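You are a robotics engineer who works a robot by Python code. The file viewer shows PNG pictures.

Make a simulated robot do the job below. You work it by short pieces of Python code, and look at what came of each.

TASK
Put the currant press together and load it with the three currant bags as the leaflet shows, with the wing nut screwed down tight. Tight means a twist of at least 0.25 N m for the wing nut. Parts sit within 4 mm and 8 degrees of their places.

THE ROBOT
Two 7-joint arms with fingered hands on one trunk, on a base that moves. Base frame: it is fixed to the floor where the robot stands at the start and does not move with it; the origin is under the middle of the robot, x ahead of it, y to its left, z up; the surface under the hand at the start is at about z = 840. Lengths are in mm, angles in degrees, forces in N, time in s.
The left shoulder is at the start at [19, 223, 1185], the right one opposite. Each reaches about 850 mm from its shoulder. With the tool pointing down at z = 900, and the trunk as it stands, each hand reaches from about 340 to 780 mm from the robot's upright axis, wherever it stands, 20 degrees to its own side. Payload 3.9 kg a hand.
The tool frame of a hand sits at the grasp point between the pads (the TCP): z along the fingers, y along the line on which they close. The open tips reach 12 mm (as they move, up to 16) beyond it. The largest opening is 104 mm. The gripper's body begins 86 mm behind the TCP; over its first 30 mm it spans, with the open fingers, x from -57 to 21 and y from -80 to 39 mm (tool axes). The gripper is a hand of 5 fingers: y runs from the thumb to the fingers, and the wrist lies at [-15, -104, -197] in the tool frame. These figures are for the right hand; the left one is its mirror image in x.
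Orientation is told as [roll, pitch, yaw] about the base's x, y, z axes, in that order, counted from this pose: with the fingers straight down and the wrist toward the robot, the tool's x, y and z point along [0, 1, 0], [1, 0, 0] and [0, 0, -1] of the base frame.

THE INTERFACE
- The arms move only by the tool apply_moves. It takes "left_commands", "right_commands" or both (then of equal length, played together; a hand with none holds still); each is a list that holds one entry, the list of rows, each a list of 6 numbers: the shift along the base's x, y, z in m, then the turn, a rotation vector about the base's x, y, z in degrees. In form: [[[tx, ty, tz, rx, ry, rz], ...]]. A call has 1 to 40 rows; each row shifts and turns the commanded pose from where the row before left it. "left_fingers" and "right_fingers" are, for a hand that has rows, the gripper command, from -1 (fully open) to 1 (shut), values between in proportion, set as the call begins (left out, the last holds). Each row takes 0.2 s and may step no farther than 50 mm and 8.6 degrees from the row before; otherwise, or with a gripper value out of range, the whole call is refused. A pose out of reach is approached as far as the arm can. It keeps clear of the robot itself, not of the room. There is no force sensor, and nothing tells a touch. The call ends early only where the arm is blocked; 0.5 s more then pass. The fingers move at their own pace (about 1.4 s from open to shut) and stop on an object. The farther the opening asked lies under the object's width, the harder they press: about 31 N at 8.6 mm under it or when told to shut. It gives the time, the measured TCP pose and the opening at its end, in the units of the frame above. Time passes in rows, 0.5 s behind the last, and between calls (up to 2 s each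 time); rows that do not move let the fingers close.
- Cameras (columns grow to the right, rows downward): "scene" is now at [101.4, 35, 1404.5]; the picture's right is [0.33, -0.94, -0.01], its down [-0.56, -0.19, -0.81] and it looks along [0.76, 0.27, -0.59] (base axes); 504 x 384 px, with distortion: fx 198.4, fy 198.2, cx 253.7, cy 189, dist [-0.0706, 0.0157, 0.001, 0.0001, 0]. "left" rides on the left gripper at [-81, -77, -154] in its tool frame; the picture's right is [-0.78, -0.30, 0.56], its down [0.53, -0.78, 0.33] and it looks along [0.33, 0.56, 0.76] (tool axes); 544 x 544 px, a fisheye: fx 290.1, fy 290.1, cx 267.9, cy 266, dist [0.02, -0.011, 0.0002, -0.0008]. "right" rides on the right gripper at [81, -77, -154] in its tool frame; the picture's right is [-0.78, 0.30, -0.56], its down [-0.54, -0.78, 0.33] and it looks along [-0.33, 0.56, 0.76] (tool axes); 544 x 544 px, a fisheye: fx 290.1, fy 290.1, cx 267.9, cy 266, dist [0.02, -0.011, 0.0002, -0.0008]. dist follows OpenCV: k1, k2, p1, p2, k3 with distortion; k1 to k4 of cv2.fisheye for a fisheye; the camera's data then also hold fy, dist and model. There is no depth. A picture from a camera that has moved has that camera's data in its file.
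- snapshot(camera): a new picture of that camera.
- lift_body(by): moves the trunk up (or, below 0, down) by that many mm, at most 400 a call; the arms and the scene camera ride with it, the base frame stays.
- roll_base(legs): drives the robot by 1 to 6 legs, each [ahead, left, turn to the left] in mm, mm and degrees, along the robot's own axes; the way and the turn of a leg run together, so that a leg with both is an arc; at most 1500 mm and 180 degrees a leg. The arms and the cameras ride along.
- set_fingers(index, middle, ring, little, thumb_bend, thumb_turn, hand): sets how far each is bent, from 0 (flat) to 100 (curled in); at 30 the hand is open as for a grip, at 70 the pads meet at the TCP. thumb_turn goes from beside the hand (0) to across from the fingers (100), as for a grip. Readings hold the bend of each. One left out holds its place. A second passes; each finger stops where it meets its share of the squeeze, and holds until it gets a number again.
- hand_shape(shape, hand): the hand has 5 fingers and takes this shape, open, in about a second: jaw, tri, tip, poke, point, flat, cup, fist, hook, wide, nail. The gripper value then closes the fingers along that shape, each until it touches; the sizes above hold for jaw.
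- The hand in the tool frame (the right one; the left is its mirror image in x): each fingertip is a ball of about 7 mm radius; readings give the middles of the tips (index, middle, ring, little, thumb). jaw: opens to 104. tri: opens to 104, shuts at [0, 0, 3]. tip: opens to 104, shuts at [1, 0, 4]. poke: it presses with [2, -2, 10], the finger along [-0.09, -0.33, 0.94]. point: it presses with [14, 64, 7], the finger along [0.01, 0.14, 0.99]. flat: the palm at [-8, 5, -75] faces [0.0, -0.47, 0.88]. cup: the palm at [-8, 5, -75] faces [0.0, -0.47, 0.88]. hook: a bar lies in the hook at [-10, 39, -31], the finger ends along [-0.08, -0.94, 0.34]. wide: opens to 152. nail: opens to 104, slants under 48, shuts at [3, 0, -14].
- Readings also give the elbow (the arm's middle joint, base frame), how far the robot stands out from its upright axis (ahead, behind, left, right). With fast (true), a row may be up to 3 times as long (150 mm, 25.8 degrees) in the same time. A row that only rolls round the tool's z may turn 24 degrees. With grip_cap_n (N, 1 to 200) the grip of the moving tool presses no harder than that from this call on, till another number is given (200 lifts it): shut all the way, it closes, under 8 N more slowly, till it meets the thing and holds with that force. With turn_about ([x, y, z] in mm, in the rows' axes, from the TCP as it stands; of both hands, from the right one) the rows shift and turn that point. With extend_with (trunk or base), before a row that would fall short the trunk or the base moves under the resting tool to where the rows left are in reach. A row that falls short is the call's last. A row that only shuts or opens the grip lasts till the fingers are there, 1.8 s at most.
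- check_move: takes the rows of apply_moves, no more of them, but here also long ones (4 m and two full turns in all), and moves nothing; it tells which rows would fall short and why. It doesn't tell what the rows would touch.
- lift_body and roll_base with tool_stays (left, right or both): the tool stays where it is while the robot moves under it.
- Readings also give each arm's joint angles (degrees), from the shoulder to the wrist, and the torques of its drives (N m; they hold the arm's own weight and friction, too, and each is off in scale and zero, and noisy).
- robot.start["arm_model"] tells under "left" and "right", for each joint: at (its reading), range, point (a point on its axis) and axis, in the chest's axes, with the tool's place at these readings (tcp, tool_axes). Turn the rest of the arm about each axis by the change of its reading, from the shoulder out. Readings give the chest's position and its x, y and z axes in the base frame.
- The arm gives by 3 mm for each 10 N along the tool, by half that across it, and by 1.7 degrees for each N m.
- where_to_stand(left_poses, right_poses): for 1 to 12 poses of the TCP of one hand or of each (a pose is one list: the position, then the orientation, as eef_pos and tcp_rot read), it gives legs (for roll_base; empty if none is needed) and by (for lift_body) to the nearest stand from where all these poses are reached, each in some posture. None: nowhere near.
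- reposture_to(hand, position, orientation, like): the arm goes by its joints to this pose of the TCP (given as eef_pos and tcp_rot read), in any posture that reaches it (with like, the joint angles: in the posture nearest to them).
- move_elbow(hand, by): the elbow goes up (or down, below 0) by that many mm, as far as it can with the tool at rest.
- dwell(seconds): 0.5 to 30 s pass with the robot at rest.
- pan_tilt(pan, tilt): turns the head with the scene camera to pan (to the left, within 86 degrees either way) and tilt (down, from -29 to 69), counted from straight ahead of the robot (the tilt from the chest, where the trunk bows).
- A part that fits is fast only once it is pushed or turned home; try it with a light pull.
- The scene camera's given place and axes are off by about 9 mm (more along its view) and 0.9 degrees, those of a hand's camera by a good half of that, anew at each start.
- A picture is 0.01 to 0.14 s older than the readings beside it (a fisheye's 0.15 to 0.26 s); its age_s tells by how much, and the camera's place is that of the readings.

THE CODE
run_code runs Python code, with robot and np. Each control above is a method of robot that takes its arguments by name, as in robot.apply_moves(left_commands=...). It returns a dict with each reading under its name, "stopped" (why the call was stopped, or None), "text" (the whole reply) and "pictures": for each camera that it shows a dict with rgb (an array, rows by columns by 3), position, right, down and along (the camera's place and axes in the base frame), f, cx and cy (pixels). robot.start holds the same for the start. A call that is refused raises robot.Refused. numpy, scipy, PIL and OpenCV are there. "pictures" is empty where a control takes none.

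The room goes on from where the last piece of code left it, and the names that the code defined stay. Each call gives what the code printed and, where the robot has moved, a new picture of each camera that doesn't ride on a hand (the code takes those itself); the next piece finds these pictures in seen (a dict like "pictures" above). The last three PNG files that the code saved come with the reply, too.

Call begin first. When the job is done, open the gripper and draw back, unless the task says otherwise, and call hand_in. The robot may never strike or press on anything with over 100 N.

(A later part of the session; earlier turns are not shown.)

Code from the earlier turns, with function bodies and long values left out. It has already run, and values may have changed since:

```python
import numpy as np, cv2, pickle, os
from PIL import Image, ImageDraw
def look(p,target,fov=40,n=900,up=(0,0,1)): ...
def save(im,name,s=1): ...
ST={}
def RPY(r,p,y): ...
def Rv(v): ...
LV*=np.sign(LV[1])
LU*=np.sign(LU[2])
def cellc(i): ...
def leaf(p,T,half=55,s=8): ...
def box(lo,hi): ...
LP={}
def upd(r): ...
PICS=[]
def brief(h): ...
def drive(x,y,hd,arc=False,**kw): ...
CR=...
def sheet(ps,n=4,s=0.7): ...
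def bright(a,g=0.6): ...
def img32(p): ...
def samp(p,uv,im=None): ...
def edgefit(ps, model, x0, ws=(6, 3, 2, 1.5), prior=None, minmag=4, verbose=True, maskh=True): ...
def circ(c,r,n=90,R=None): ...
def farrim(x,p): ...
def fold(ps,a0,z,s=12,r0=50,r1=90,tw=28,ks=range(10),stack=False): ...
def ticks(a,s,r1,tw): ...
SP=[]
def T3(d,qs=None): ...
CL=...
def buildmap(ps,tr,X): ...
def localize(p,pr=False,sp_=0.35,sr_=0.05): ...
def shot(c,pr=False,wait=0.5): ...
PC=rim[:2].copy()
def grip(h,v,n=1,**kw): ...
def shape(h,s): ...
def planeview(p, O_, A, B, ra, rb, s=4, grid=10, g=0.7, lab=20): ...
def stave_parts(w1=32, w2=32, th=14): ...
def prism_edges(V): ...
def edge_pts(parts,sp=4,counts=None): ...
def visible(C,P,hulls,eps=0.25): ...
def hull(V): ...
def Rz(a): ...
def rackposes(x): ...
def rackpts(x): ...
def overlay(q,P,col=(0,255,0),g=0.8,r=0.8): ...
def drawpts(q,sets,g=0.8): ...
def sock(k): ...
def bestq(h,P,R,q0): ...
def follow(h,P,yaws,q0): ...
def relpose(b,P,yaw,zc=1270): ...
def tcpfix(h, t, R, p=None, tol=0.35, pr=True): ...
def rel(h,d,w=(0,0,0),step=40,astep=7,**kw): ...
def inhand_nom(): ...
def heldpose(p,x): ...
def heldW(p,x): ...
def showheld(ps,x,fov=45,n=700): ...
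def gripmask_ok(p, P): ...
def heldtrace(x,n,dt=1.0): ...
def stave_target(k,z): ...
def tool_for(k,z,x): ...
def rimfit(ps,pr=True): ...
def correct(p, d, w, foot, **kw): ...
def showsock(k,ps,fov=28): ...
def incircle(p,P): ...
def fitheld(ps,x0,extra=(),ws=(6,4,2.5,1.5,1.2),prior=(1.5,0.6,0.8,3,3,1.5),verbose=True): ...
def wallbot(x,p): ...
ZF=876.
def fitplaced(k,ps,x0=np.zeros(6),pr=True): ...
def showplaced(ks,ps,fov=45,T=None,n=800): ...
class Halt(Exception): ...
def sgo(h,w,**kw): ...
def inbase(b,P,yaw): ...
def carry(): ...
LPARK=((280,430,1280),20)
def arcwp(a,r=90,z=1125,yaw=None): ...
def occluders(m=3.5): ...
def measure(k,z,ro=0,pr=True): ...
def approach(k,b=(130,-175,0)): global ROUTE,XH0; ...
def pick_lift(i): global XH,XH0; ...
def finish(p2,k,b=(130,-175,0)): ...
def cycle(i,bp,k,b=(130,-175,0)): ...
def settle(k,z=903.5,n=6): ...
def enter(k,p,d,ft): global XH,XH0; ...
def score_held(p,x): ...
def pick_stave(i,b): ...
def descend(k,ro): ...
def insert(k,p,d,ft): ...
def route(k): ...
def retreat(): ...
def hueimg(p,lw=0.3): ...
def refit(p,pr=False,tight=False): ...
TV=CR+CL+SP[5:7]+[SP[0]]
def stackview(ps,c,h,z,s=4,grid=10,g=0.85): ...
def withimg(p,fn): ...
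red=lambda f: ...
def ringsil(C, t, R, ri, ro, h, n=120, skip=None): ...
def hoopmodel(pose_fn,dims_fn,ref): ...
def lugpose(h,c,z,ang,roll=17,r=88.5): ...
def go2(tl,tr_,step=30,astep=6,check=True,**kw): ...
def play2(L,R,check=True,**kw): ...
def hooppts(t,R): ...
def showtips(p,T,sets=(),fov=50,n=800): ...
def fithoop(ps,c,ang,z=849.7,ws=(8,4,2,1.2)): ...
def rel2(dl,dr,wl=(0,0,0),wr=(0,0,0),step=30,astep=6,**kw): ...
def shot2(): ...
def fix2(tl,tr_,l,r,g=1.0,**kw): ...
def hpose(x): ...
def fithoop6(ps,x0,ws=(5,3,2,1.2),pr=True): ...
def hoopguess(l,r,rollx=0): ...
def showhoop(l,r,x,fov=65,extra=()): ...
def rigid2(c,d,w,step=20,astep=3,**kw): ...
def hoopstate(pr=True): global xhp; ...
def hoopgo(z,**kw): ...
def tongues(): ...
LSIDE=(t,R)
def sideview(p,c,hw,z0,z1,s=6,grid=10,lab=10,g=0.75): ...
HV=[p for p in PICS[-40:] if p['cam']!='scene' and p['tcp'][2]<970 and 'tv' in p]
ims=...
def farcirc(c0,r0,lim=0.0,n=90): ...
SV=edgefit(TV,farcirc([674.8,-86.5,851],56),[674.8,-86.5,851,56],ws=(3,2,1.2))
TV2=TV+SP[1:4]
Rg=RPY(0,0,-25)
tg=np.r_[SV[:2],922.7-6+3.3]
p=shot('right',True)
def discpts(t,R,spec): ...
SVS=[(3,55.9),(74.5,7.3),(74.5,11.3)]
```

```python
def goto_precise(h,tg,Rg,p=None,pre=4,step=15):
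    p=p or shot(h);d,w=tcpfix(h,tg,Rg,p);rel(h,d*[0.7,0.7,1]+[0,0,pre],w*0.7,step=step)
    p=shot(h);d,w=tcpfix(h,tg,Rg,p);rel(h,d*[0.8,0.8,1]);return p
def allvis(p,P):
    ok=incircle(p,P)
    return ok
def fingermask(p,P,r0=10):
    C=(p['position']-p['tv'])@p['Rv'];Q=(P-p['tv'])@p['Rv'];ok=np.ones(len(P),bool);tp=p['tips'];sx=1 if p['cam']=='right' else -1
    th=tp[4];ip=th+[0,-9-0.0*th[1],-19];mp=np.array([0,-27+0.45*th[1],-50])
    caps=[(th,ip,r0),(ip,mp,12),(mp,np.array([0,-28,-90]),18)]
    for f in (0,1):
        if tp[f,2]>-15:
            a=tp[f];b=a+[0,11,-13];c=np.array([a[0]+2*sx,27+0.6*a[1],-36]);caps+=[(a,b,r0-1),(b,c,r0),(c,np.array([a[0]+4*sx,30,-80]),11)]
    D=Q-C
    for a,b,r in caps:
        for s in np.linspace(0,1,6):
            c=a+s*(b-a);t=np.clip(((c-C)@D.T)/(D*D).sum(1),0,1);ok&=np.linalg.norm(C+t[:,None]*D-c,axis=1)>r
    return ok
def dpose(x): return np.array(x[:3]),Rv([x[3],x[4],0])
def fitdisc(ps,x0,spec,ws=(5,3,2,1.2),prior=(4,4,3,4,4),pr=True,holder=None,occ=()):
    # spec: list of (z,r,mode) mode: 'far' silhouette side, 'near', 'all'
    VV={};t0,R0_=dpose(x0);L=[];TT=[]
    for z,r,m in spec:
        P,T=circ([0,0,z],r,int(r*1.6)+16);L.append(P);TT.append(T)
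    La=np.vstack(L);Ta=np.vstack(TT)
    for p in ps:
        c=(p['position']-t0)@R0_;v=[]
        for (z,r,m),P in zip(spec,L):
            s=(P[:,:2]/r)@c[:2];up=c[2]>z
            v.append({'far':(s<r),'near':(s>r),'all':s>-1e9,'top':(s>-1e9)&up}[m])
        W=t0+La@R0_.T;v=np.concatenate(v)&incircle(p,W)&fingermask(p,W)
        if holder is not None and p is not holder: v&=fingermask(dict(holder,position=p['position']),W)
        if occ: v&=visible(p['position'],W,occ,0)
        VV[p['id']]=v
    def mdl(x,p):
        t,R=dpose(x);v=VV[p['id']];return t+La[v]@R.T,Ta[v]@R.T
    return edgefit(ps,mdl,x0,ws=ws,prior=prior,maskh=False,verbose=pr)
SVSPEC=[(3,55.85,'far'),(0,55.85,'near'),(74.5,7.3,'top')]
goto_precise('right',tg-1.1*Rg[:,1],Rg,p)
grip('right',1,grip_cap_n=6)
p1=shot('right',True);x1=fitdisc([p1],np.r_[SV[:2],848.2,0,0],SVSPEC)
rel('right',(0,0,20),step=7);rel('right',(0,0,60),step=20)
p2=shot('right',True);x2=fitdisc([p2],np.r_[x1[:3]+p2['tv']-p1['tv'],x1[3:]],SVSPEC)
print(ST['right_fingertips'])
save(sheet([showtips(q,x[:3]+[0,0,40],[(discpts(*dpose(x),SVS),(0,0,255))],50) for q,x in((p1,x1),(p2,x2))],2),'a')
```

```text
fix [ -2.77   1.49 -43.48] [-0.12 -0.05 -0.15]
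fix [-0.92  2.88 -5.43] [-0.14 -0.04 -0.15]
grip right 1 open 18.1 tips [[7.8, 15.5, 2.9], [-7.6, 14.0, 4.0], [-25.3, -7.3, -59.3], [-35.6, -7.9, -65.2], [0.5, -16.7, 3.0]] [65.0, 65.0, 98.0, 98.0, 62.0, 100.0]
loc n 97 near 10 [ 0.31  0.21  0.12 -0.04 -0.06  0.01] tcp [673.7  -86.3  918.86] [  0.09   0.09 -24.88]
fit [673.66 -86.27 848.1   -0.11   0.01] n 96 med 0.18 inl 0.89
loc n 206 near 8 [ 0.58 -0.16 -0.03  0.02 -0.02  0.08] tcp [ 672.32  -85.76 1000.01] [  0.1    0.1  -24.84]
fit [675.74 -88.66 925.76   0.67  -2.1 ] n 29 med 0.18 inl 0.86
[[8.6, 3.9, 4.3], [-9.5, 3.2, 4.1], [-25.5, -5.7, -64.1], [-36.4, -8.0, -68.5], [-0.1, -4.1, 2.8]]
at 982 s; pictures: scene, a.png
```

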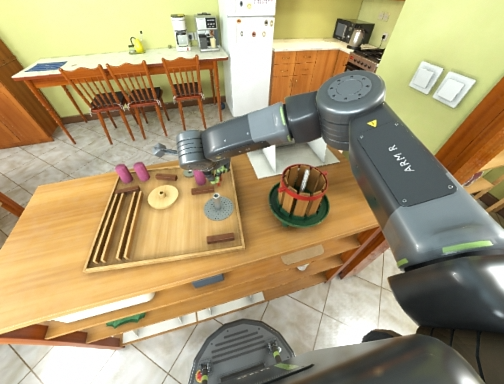

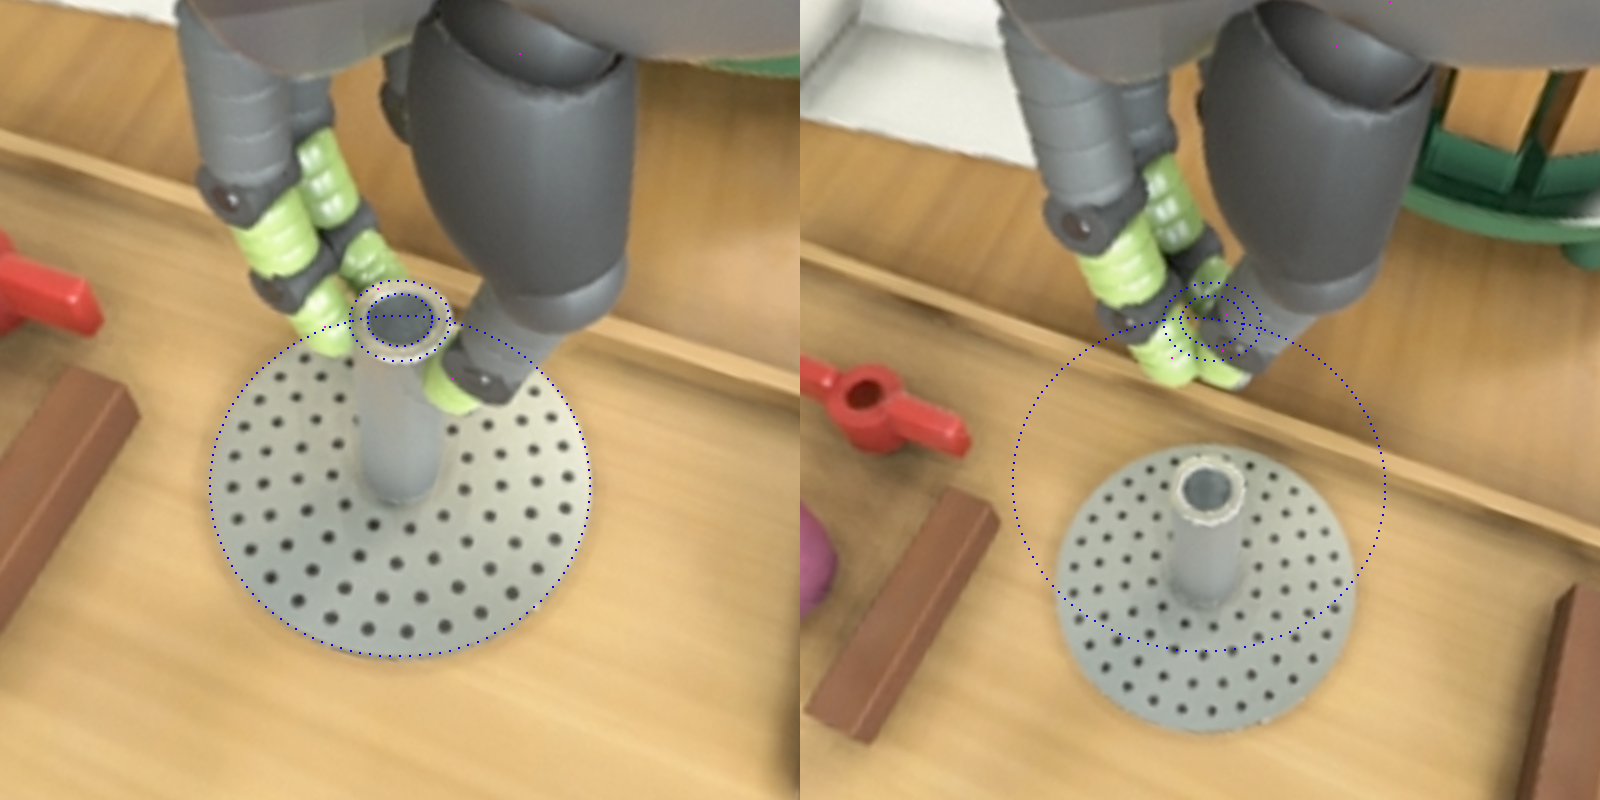

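```python
x=fitdisc([p2],np.r_[SV[:2],848.2,0,0],SVSPEC,ws=(8,4,2,1.2),prior=(6,6,0.3,0.3,0.3))
grip('right',0.2,grip_cap_n=16)
tg=np.r_[x[:2],922.7-9+3.3];rel('right',(0,0,-40))
goto_precise('right',tg-1.1*Rg[:,1],Rg)
grip('right',1)
p1=shot('right',True);x1=fitdisc([p1],np.r_[x[:2],848.2,0,0],SVSPEC)
rel('right',(0,0,6),step=3)
for it in range(3):
    p2=shot('right',wait=1);x2=fitdisc([p2],np.r_[x1[:3]+p2['tv']-p1['tv'],x1[3:]],SVSPEC);print(x2[:3]-p2['tv'],p2['tips'][[0,1,4]].tolist())
save(sheet([showtips(q,x[:3]+[0,0,40],[(discpts(*dpose(x),SVS),(0,0,255))],50) for q,x in((p1,x1),(p2,x2))],2),'a')
```

```text
fit [672.36 -84.62 848.34   0.03  -0.16] n 132 med 0.14 inl 0.98
grip right 0.2 open 41.4 tips [[8.8, 27.3, 4.1], [-8.1, 28.7, 3.8], [-24.9, -7.1, -54.1], [-36.8, -8.0, -63.2], [0.3, -28.5, 3.4]] [54.0, 54.0, 95.0, 97.0, 54.0, 100.0]
fix [ -2.34   1.08 -41.11] [-0.12 -0.   -0.15]
fix [ 1.47 -0.87 -5.25] [-0.09 -0.06  0.33]
grip right 1 open 14.4 tips [[10.0, 12.2, 3.7], [-9.2, 11.5, 4.0], [-25.4, -6.3, -60.3], [-36.4, -8.2, -66.3], [0.0, -15.7, 1.8]] [65.0, 67.0, 98.0, 99.0, 63.0, 100.0]
loc n 93 near 8 [ 0.14 -0.45  0.05  0.01 -0.06 -0.07] tcp [671.89 -84.86 916.66] [ -0.02   0.01 -25.32]
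fit [671.39 -83.86 848.14  -0.15  -0.  ] n 94 med 0.14 inl 0.86
fit [670.76 -83.36 853.06   1.01   0.82] n 102 med 0.2 inl 0.94
[ -1.5   1.2 -68.6] [[10.0, 12.2, 3.7], [-9.7, 11.4, 4.7], [-0.1, -16.0, 1.7]]
fit [670.93 -83.5  853.13   0.97   0.82] n 101 med 0.2 inl 0.94
[ -1.6   1.2 -68.6] [[10.0, 12.2, 3.7], [-9.7, 11.4, 4.7], [-0.1, -16.0, 1.7]]
fit [670.08 -83.82 852.72   0.67   1.35] n 102 med 0.18 inl 0.99
[ -2.1   0.9 -68.9] [[8.6, 11.6, 3.9], [-9.7, 11.4, 4.7], [-0.3, -16.1, 1.7]]
at 993 s; pictures: scene, a.png
```

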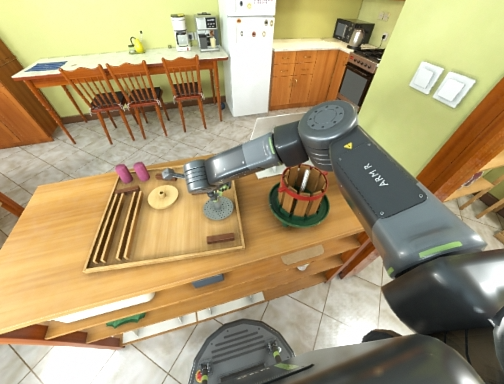

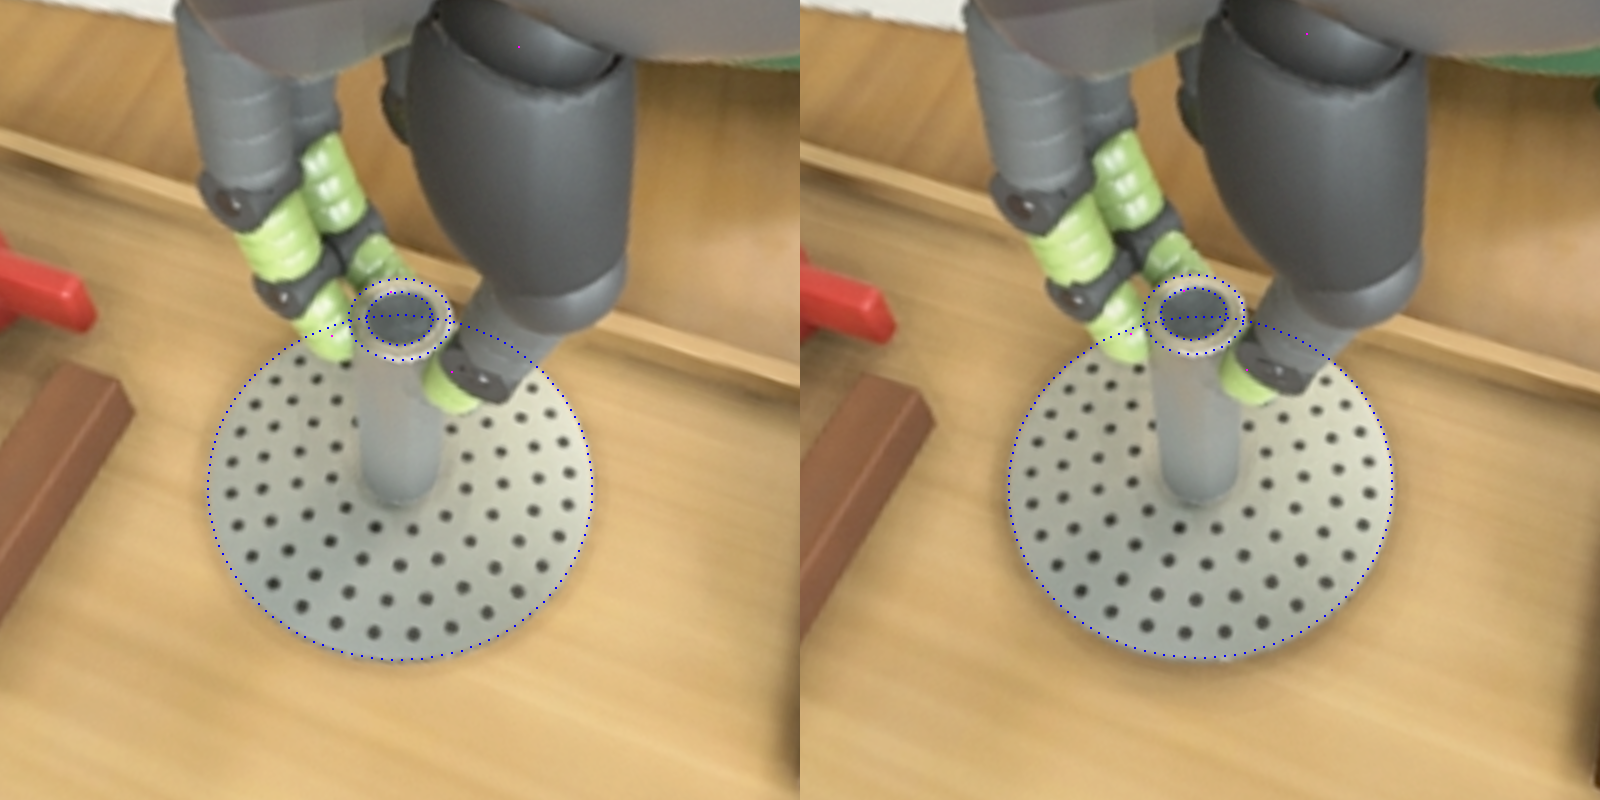

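```python
for it in range(5):
    rel('right',(0,0,3 if it%2==0 else -3))
    p2=shot('right',wait=1);x2=fitdisc([p2],np.r_[p2['tv']+[-2,1,-68.7],x2[3:]],SVSPEC,pr=False);print(x2[:3]-p2['tv'],x2[3:],p2['tips'][[0,1,4]].tolist())
```

```text
[ -2.1   0.8 -68.6] [0.4 1. ] [[8.9, 12.6, 4.0], [-9.8, 11.1, 3.4], [0.3, -16.0, 2.6]]
[ -1.4   1.3 -68.6] [1.  0.3] [[8.9, 12.6, 4.0], [-9.8, 11.1, 3.4], [0.3, -16.0, 2.6]]
[ -1.3   1.3 -68.6] [0.9 0.1] [[9.0, 11.9, 3.0], [-9.8, 11.1, 3.4], [-0.7, -17.6, 3.3]]
[  0.4   4.9 -68.7] [ 3.4 -1.3] [[9.0, 11.9, 3.0], [-8.1, 11.6, 3.4], [-0.7, -17.6, 3.3]]
[ -1.2   3.  -68.7] [2.1 0.1] [[9.0, 11.9, 3.0], [-9.5, 10.8, 4.4], [-0.8, -18.0, 1.7]]
at 1001 s; pictures: scene
```

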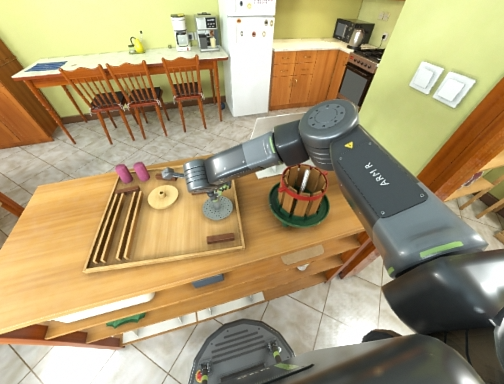

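```python
ZT=1043.
def discstate(h,spec,pr=True,occ=()):
    global xd,pd
    p=shot(h);Dm=p['Rv']@pd['Rv'].T;t,R=dpose(xd);t=p['tv']+Dm@(t-pd['tv']);R=Dm@R
    n=R[:,2];x0=np.r_[t,np.degrees(-n[1]),np.degrees(n[0])]
    x=fitdisc([p],x0,spec,ws=(6,4,2,1.2),prior=(3,3,0.7,3,3),pr=pr,occ=occ);xd=x;pd=p
    with np.printoptions(precision=2):print('   disc off',x[:2]-PC,'z',x[2].round(1),'tilt',x[3:],'hang',(x[2]-p['tv'][2]).round(1))
    return p
def discgo(h,z,off=(0,0),g=1.0,step=20,**kw):
    t,R=dpose(xd);w=-np.r_[xd[3:5],0]*g;d=np.r_[(PC+off-t[:2])*g,z-t[2]];D=Rv(w)
    rel(h,t+d+D@(pd['tv']-t)-pd['tv'],w,step=step,**kw)
xd=x2;pd=p2
rel('right',(0,0,30),step=10);rel('right',(0,0,180),step=20)
sgo('right',[(np.r_[PC,1135],Rg)],step=20)
p=discstate('right',SVSPEC);discgo('right',1048);p=discstate('right',SVSPEC);print(rimfit([p])-PC)
save(showtips(p,xd[:3],[(discpts(*dpose(xd),SVS),(0,0,255))],60),'a')
```

```text
fit [ 605.09 -373.15 1067.48    0.61    1.5 ] n 106 med 0.16 inl 0.99
   disc off [-1.04  2.76] z 1067.5 tilt [0.61 1.5 ] hang -68.6
fit [ 605.55 -375.89 1047.69    0.29    0.24] n 108 med 0.16 inl 0.97
   disc off [-0.58  0.02] z 1047.7 tilt [0.29 0.24] hang -68.9
fit [ 606.85 -378.1 ] n 32 med 0.31 inl 0.81
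[ 0.7 -2.2]
at 1010 s; pictures: scene, a.png
```

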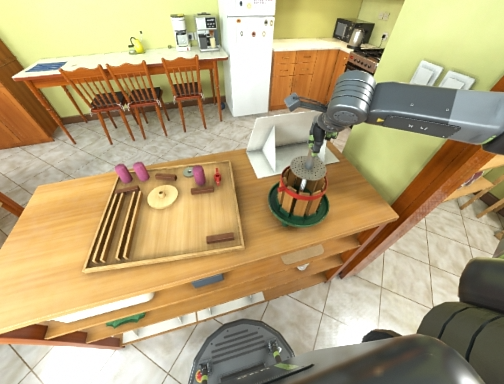

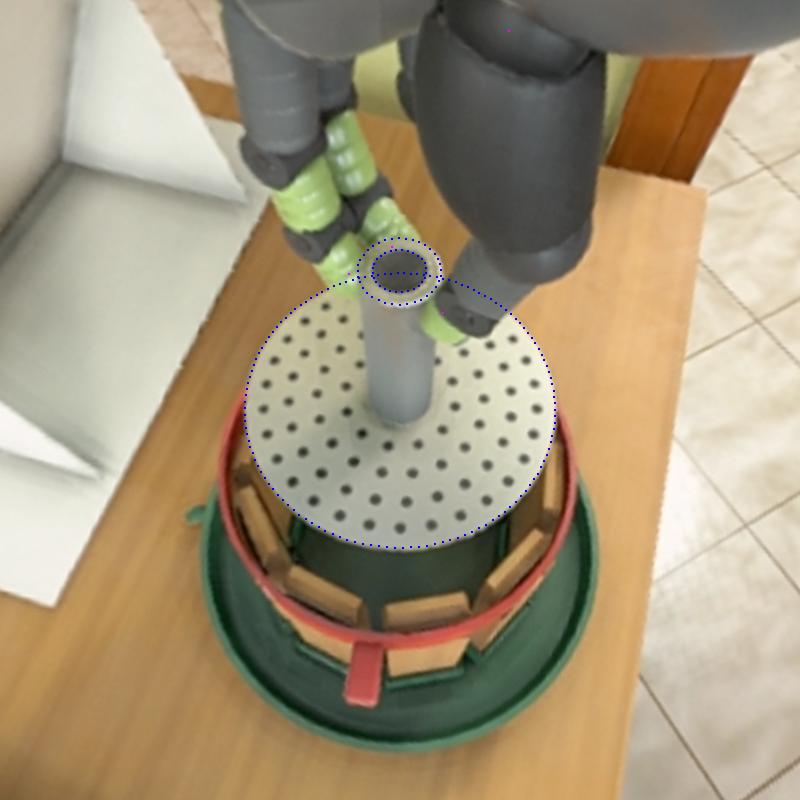

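```python
for z in(1034,1015,990,960,930):
    discgo('right',z,g=0.7,step=7);p=discstate('right',SVSPEC,False)
    if xd[2]-p['tv'][2]>-66 or np.abs(xd[3:]).max()>4: print('CHECK');break
save(showtips(p,xd[:3]+[0,0,40],[(discpts(*dpose(xd),SVS),(0,0,255))],65),'a')
```

```text
disc off [-0.16 -0.69] z 1033.7 tilt [ 0.03 -0.11] hang -69.0
   disc off [-0.48 -0.87] z 1014.5 tilt [-0.61  0.02] hang -68.7
   disc off [ 0.35 -0.02] z 989.7 tilt [-0.44  0.26] hang -68.9
   disc off [-0.48 -1.74] z 961.3 tilt [ 2.07 -0.72] hang -68.7
   disc off [0.39 0.08] z 930.1 tilt [2.31 0.27] hang -68.7
at 1018 s; pictures: scene, a.png
```

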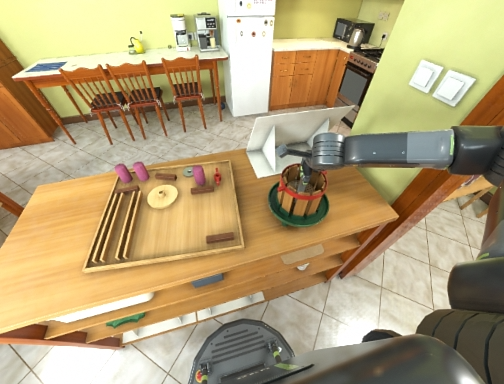

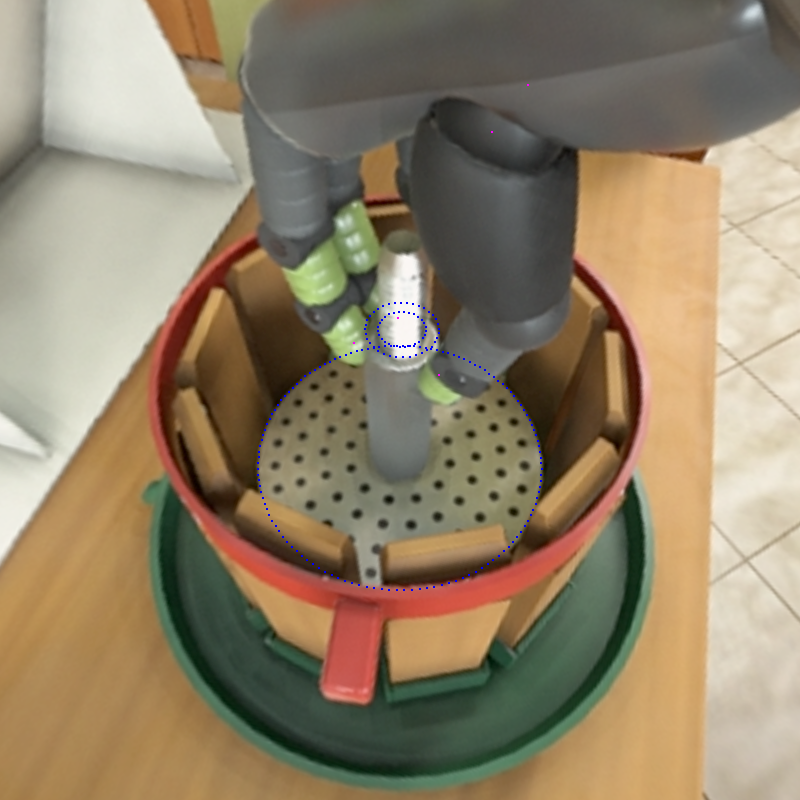

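```python
rel('right',(0,0,976.5-p['tv'][2]),step=6);p=shot('right',True)
grip('right',0.42);upd(robot.dwell(seconds=0.5))
rel('right',(0,0,90),step=20)
sgo('right',[(np.array([640,-440,1080.]),RPY(0,0,-10))])
p=shot('right',True);pa=p
sgo('right',[(np.array([600,-310,1085.]),RPY(0,0,-60))]);pb=shot('right',True)
def basket():
    H=[]
    for k in range(10):
        t,R=stave_target(k,ZF);H.append(hull(t+box([-20,-8,0],[20,10,126])@R.T))
    return H
BK=basket();SPH=hull(np.vstack([circ([PC[0],PC[1],z],8,12)[0] for z in(952,1044)]))
x=fitdisc([pa,pb],np.r_[PC,876,0,0],[(3,55.85,'far'),(74.5,11.3,'top')],occ=BK+[SPH],ws=(4,2,1.2))
save(sheet([drawpts(look(q,np.r_[PC,930],40,800),[(discpts(np.r_[PC,876],np.eye(3),SVS),(0,0,255))],0.65) for q in(pa,pb)],2),'a')
```

```text
loc n 82 near 0 [-0.06 -0.03  0.19 -0.08 -0.01  0.08] tcp [ 606.48 -377.89  976.6 ] [ -1.11  -2.18 -24.69]
grip right 0.42 open 30.9 tips [[9.6, 21.8, 3.9], [-8.4, 21.8, 4.4], [-25.3, -7.1, -56.4], [-36.8, -8.4, -63.2], [-1.4, -23.3, 2.6]] [58.0, 59.0, 96.0, 97.0, 58.0, 100.0]
loc n 114 near 0 [ 0.16 -0.06  0.07  0.04 -0.05  0.08] tcp [ 639.04 -439.04 1079.39] [-0.05  0.06 -9.73]
loc n 58 near 4 [-0.14 -0.24  0.07  0.04 -0.04  0.03] tcp [ 600.03 -310.19 1086.28] [  0.16   0.14 -60.12]
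fit [ 605.52 -375.01  876.33    2.51   -1.37] n 171 med 0.16 inl 0.96
at 1027 s; pictures: scene, a.png
```

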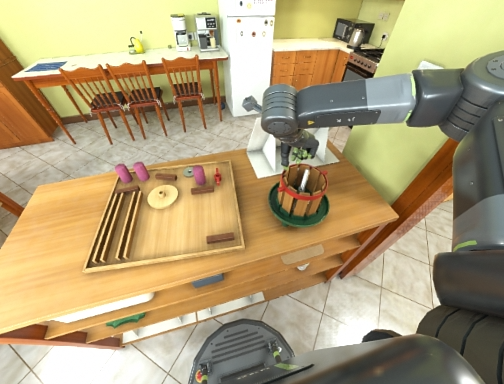

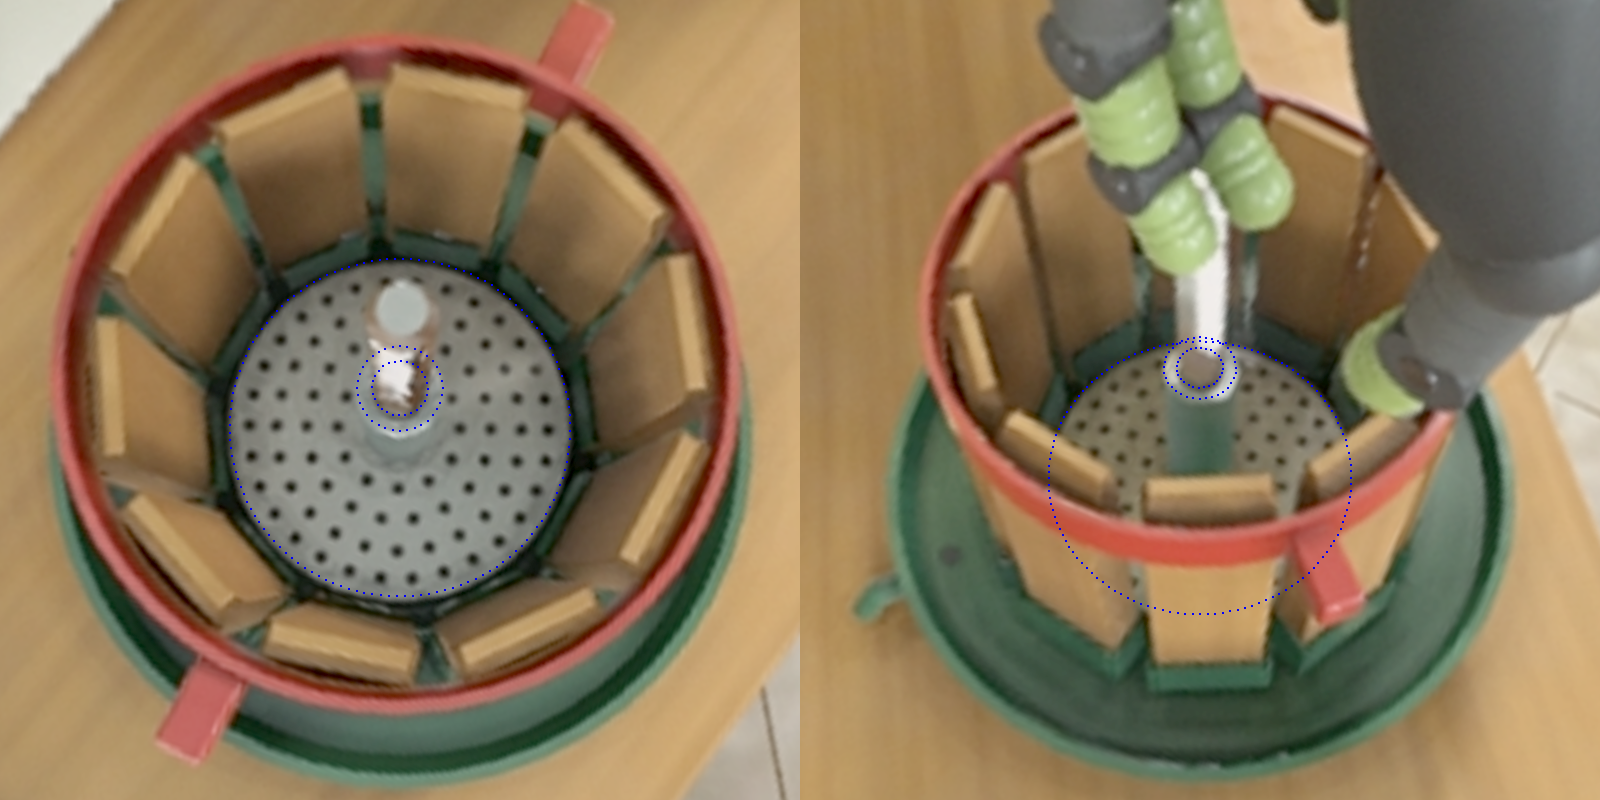

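```python
def gridimg(a,step=50):
    im=Image.fromarray(a);d=ImageDraw.Draw(im)
    for x in range(0,im.width,step):
        if x%100==0:d.text((x+2,0),str(x),fill=(0,0,255))
        for y in range(0,im.height,step): d.line([x-2,y,x+2,y],fill=(0,0,255));d.line([x,y-2,x,y+2],fill=(0,0,255))
    for y in range(0,im.height,100):d.text((0,y+2),str(y),fill=(0,0,255))
    return im
C5=leaf(LP[5],cellc(5)-4*LU+1.5*LV,36,14);C12=leaf(LP[12],cellc(12)-2*LU+3.5*LV,36,14)
save(gridimg(bright(C5,0.7)),'a');save(gridimg(bright(C12,0.55)),'b')
```

```text
at 1027 s; pictures: a.png, b.png
```

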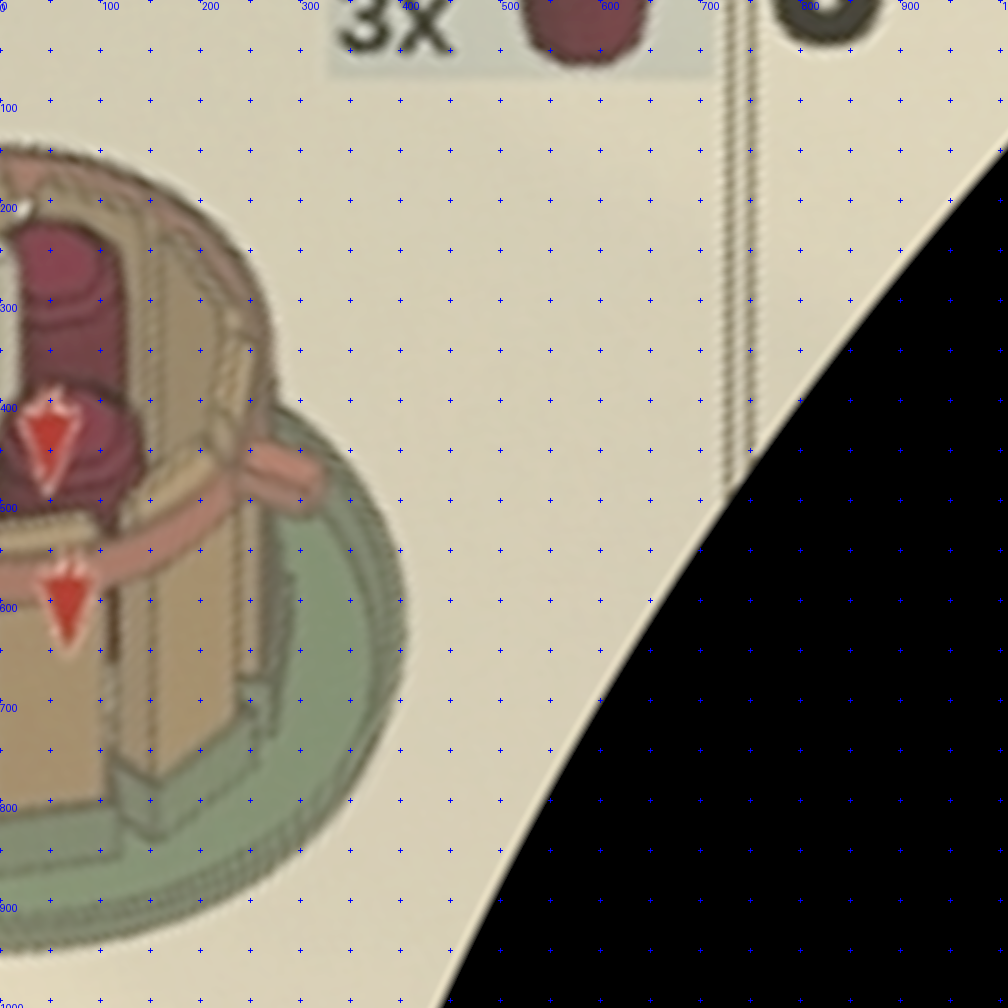

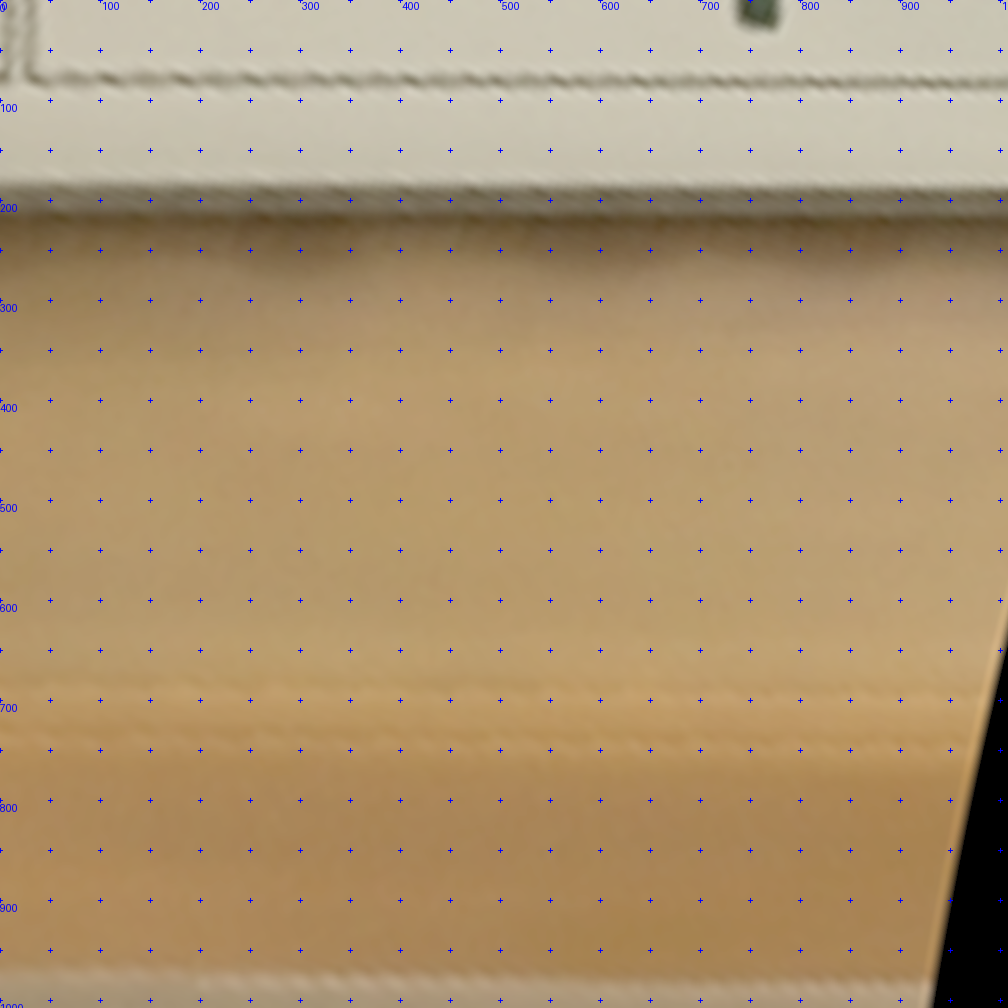

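```python
c1,c4,c12=np.array([274.6,779.5,1043.1]),np.array([388.1,497.7,1043.1]),np.array([307.1,465.1,889.6])
def cellc(i):
    r,cc=divmod(i-1,4);return c1+(c4-c1)*cc/3+(c12-c4)*r/2
C5=leaf(LP[5],cellc(5)-9*LU+1.5*LV,36,14);C12=leaf(LP[12],cellc(12)-3*LU+3.5*LV,36,14)
save(gridimg(bright(C5,0.7)),'a');save(gridimg(bright(C12,0.55)),'b')
```

```text
at 1027 s; pictures: a.png, b.png
```

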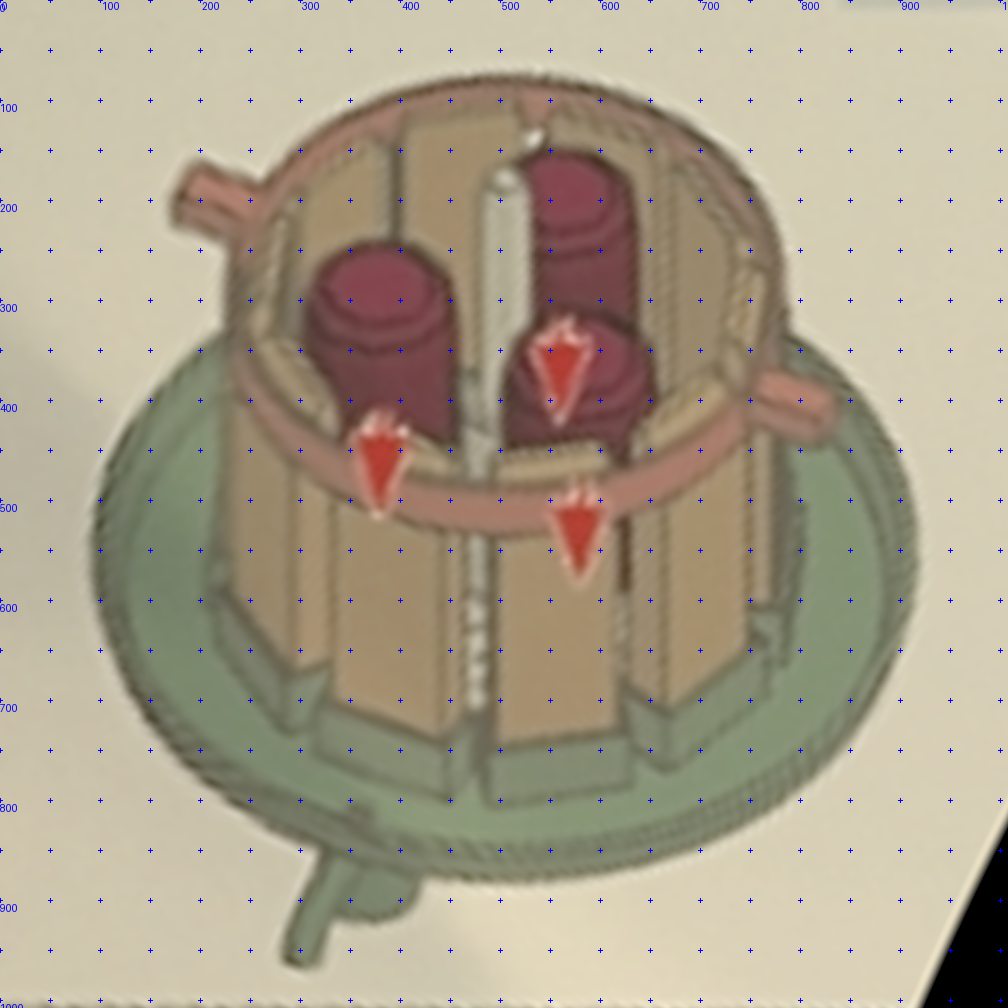

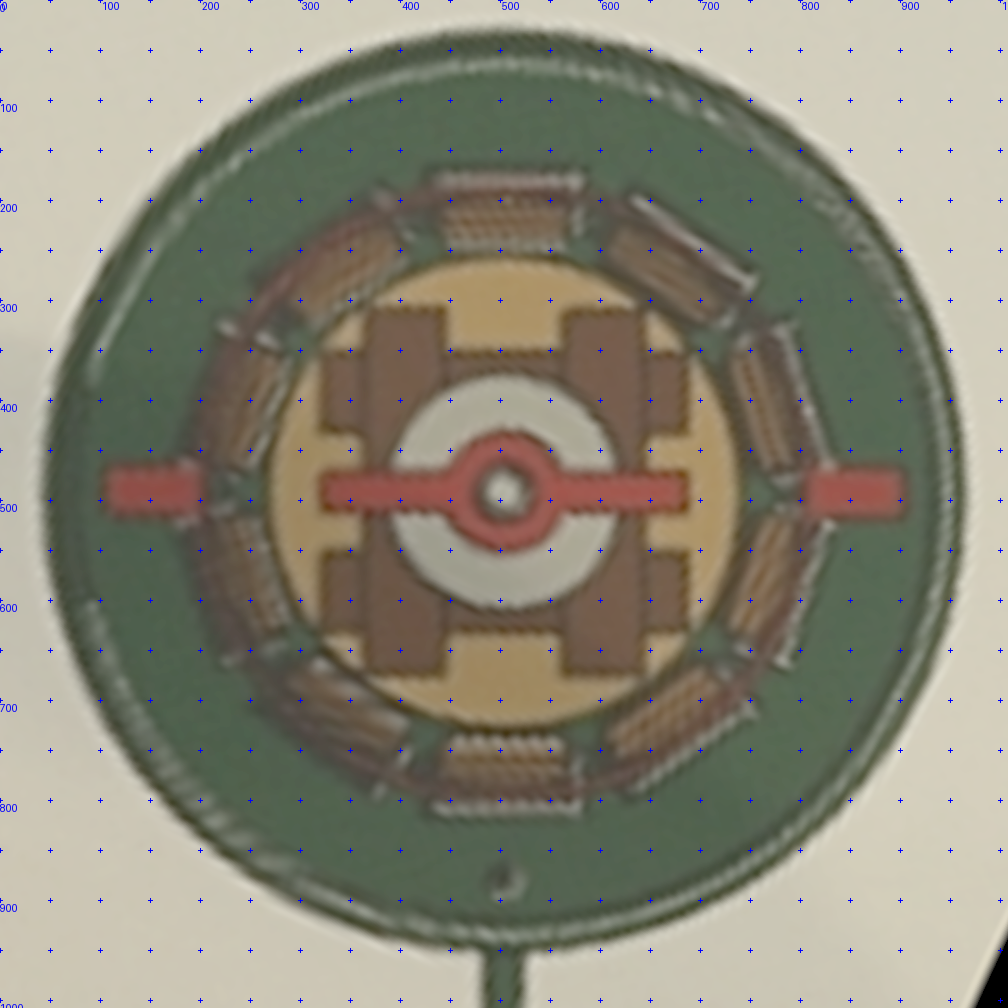

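```python
mag=lambda f:(f[...,2]-f[...,1])*1.5
def bagsil(C,t,R,r,h,ch,cr,n=14):
    # outline of a chamfered cylinder seen from C
    c=(C-t)@R;d=np.hypot(*c[:2]);a0=np.arctan2(c[1],c[0]);b=np.arccos(min(r/d,1)) if d>r else 0.1;P=[];T=[];Z=np.array([0,0,1.])
    for sg in(-1,1):
        u=np.array([np.cos(a0+sg*b),np.sin(a0+sg*b),0])
        for z in np.linspace(ch+4,h-ch-4,n):P.append(u*r+Z*z);T.append(Z)
    for a in np.linspace(-1.0,1.0,11):
        for aa,zs in((a0+np.pi+a,((h,cr),(h-ch,r))),(a0+a,((0,cr),(ch,r)))):
            u=np.array([np.cos(aa),np.sin(aa),0]);cand=[u*rr+Z*z for z,rr in zs]
            el=[np.arctan2(np.hypot(*(q-c)[:2])*np.sign((q-c)[:2]@(-c[:2])),c[2]-q[2]) for q in cand]
            P.append(cand[int(np.argmax(el))] if zs[0][0]>1 else cand[int(np.argmin(el))]);T.append(np.array([-u[1],u[0],0]))
    return t+np.array(P)@R.T,np.array(T)@R.T
BV=[withimg(p,mag) for p in CR[:7]+CL[:6]+SP]
BAGS=[]
for c in[(822,-34),(902,200),(908,268)]:
    x=edgefit(BV,lambda x,p:bagsil(p['position'],np.array([x[0],x[1],848.2]),np.eye(3),x[2],x[3],x[4],x[5]),[*c,21,85,5,16],ws=(5,3,2,1.2),prior=(10,10,3,10,2,2),minmag=8);BAGS.append(x)
ims=[]
for p,i in[(CR[3],0),(CR[1],0),(SP[4],1),(SP[5],2)]:
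    x=BAGS[i];ims.append(sideview(p,x[:2],35,830,960,6,5,10))
save(sheet(ims,4),'a')
```

```text
fit [822.42 -33.98  21.07  81.03   6.27  17.37] n 795 med 0.24 inl 0.93
fit [906.45 201.51  20.99  81.3    5.56  16.36] n 643 med 0.25 inl 0.93
fit [912.07 273.29  21.01  81.27   6.28  16.57] n 566 med 0.27 inl 0.93
at 1027 s; pictures: a.png
```

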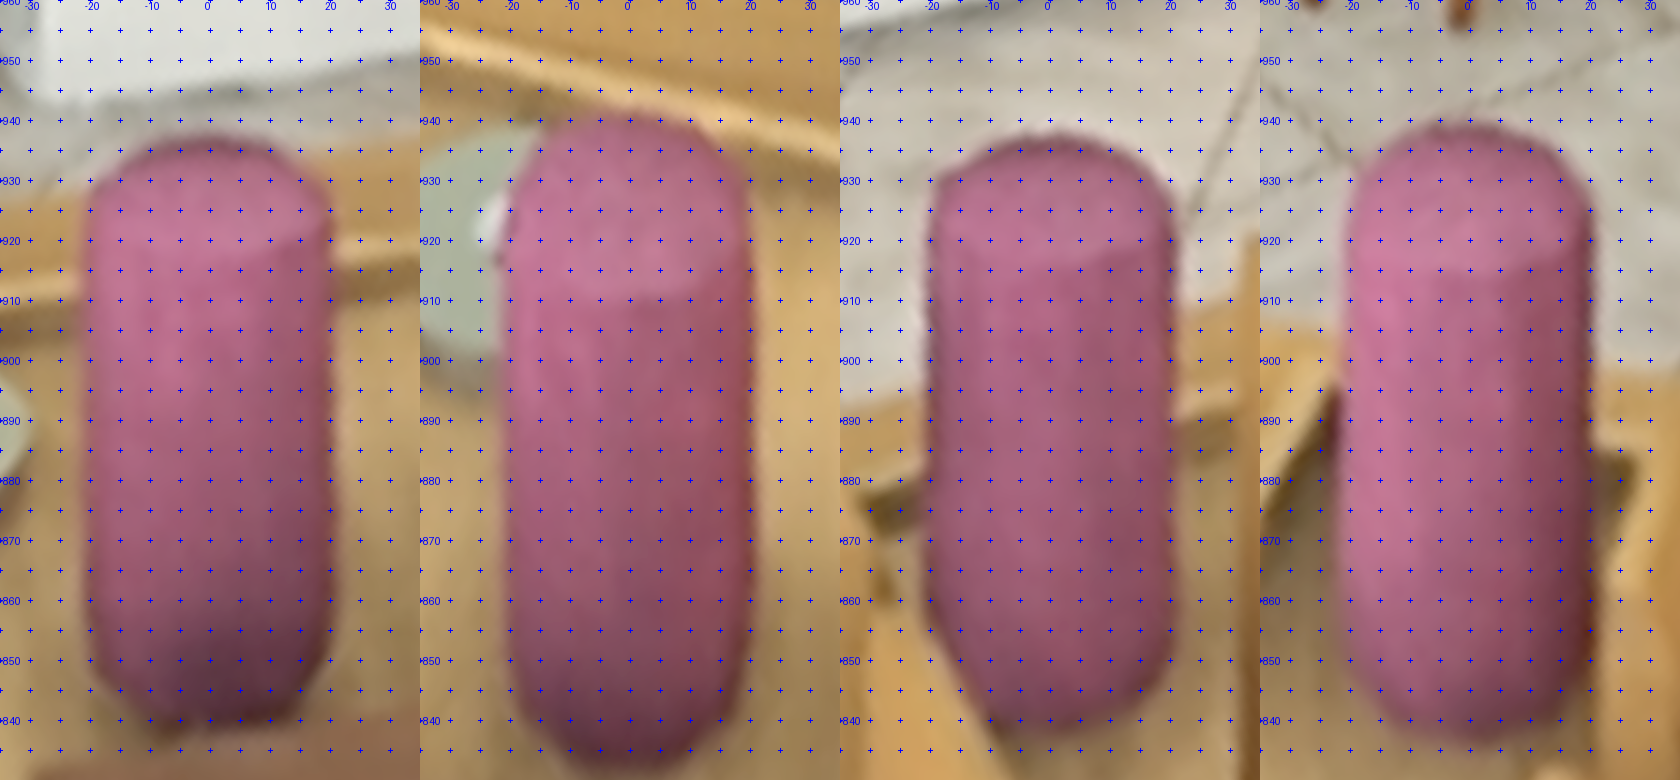

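```python
BD=(21.0,81.2,6.0,16.6)
def bagpts(t,R): return discpts(t,R,[(81.2,16.6),(75.2,21),(6,21),(0,16.6)])
def fitbag(ps,x0,ws=(6,3,2,1.2),prior=(6,6,0.3,0.3,0.3),pr=True,occ=()):
    VV={};qs=[withimg(p,mag) for p in ps]
    for p in ps:
        P,_=bagsil(p['position'],*dpose(x0),*BD);v=incircle(p,P)&fingermask(p,P)
        if occ: v&=visible(p['position'],P,occ,0)
        VV[p['id']]=v
    def m(x,p):
        P,T=bagsil(p['position'],*dpose(x),*BD);v=VV[p['id']];return P[v],T[v]
    return edgefit(qs,m,x0,ws=ws,prior=prior,minmag=8,maskh=False,verbose=pr)
sgo('right',[((600,-250,1120),RPY(0,0,-30))])
shape('right','tip');grip('right',-0.25,grip_cap_n=8)
drive(130,90,5)
Rg=RPY(0,0,-25);i=0;tg=np.r_[BAGS[i][:2],929.4-10.5+3.5]
sgo('right',[(tg+[0,0,160],Rg),(tg+[0,0,45],Rg)]);brief('right')
p=shot('right',True);xb=fitbag([p],np.r_[BAGS[i][:2],848.2,0,0])
save(showtips(p,tg-[0,0,30],[(bagpts(*dpose(xb)),(0,0,255))],55,900),'a')
```

```text
tip 98.6 [[1.1, 58.9, 1.8], [-9.4, -2.7, -42.7], [-24.7, -7.6, -54.7], [-36.8, -8.1, -62.1], [-0.3, -58.4, 2.8]] [30.0, 90.0, 95.0, 96.0, 33.0, 97.0]
grip right -0.25 open 65.1 tips [[-0.1, 39.1, 3.4], [-8.4, -2.5, -47.1], [-24.7, -7.6, -54.7], [-36.8, -8.1, -62.1], [-0.9, -39.9, 3.1]] [45.0, 93.0, 95.0, 96.0, 45.0, 100.0]
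base [128.2  94.7   5.3] stop None
right t=1036 pos [822.4 -33.6 969.4] rot [ -0.1  -0.2 -25. ] open 65.2 q [  89   16 -112   52 -115   60 -100] elb [ 483 -175 1259] stop None
loc n 183 near 0 [-0.33  0.21  0.1  -0.01  0.01  0.05] tcp [821.52 -33.79 969.89] [ -0.17  -0.02 -24.86]
fit [821.75 -34.31 848.32   0.08  -0.03] n 41 med 0.26 inl 0.93
at 1037 s; pictures: scene, a.png
```

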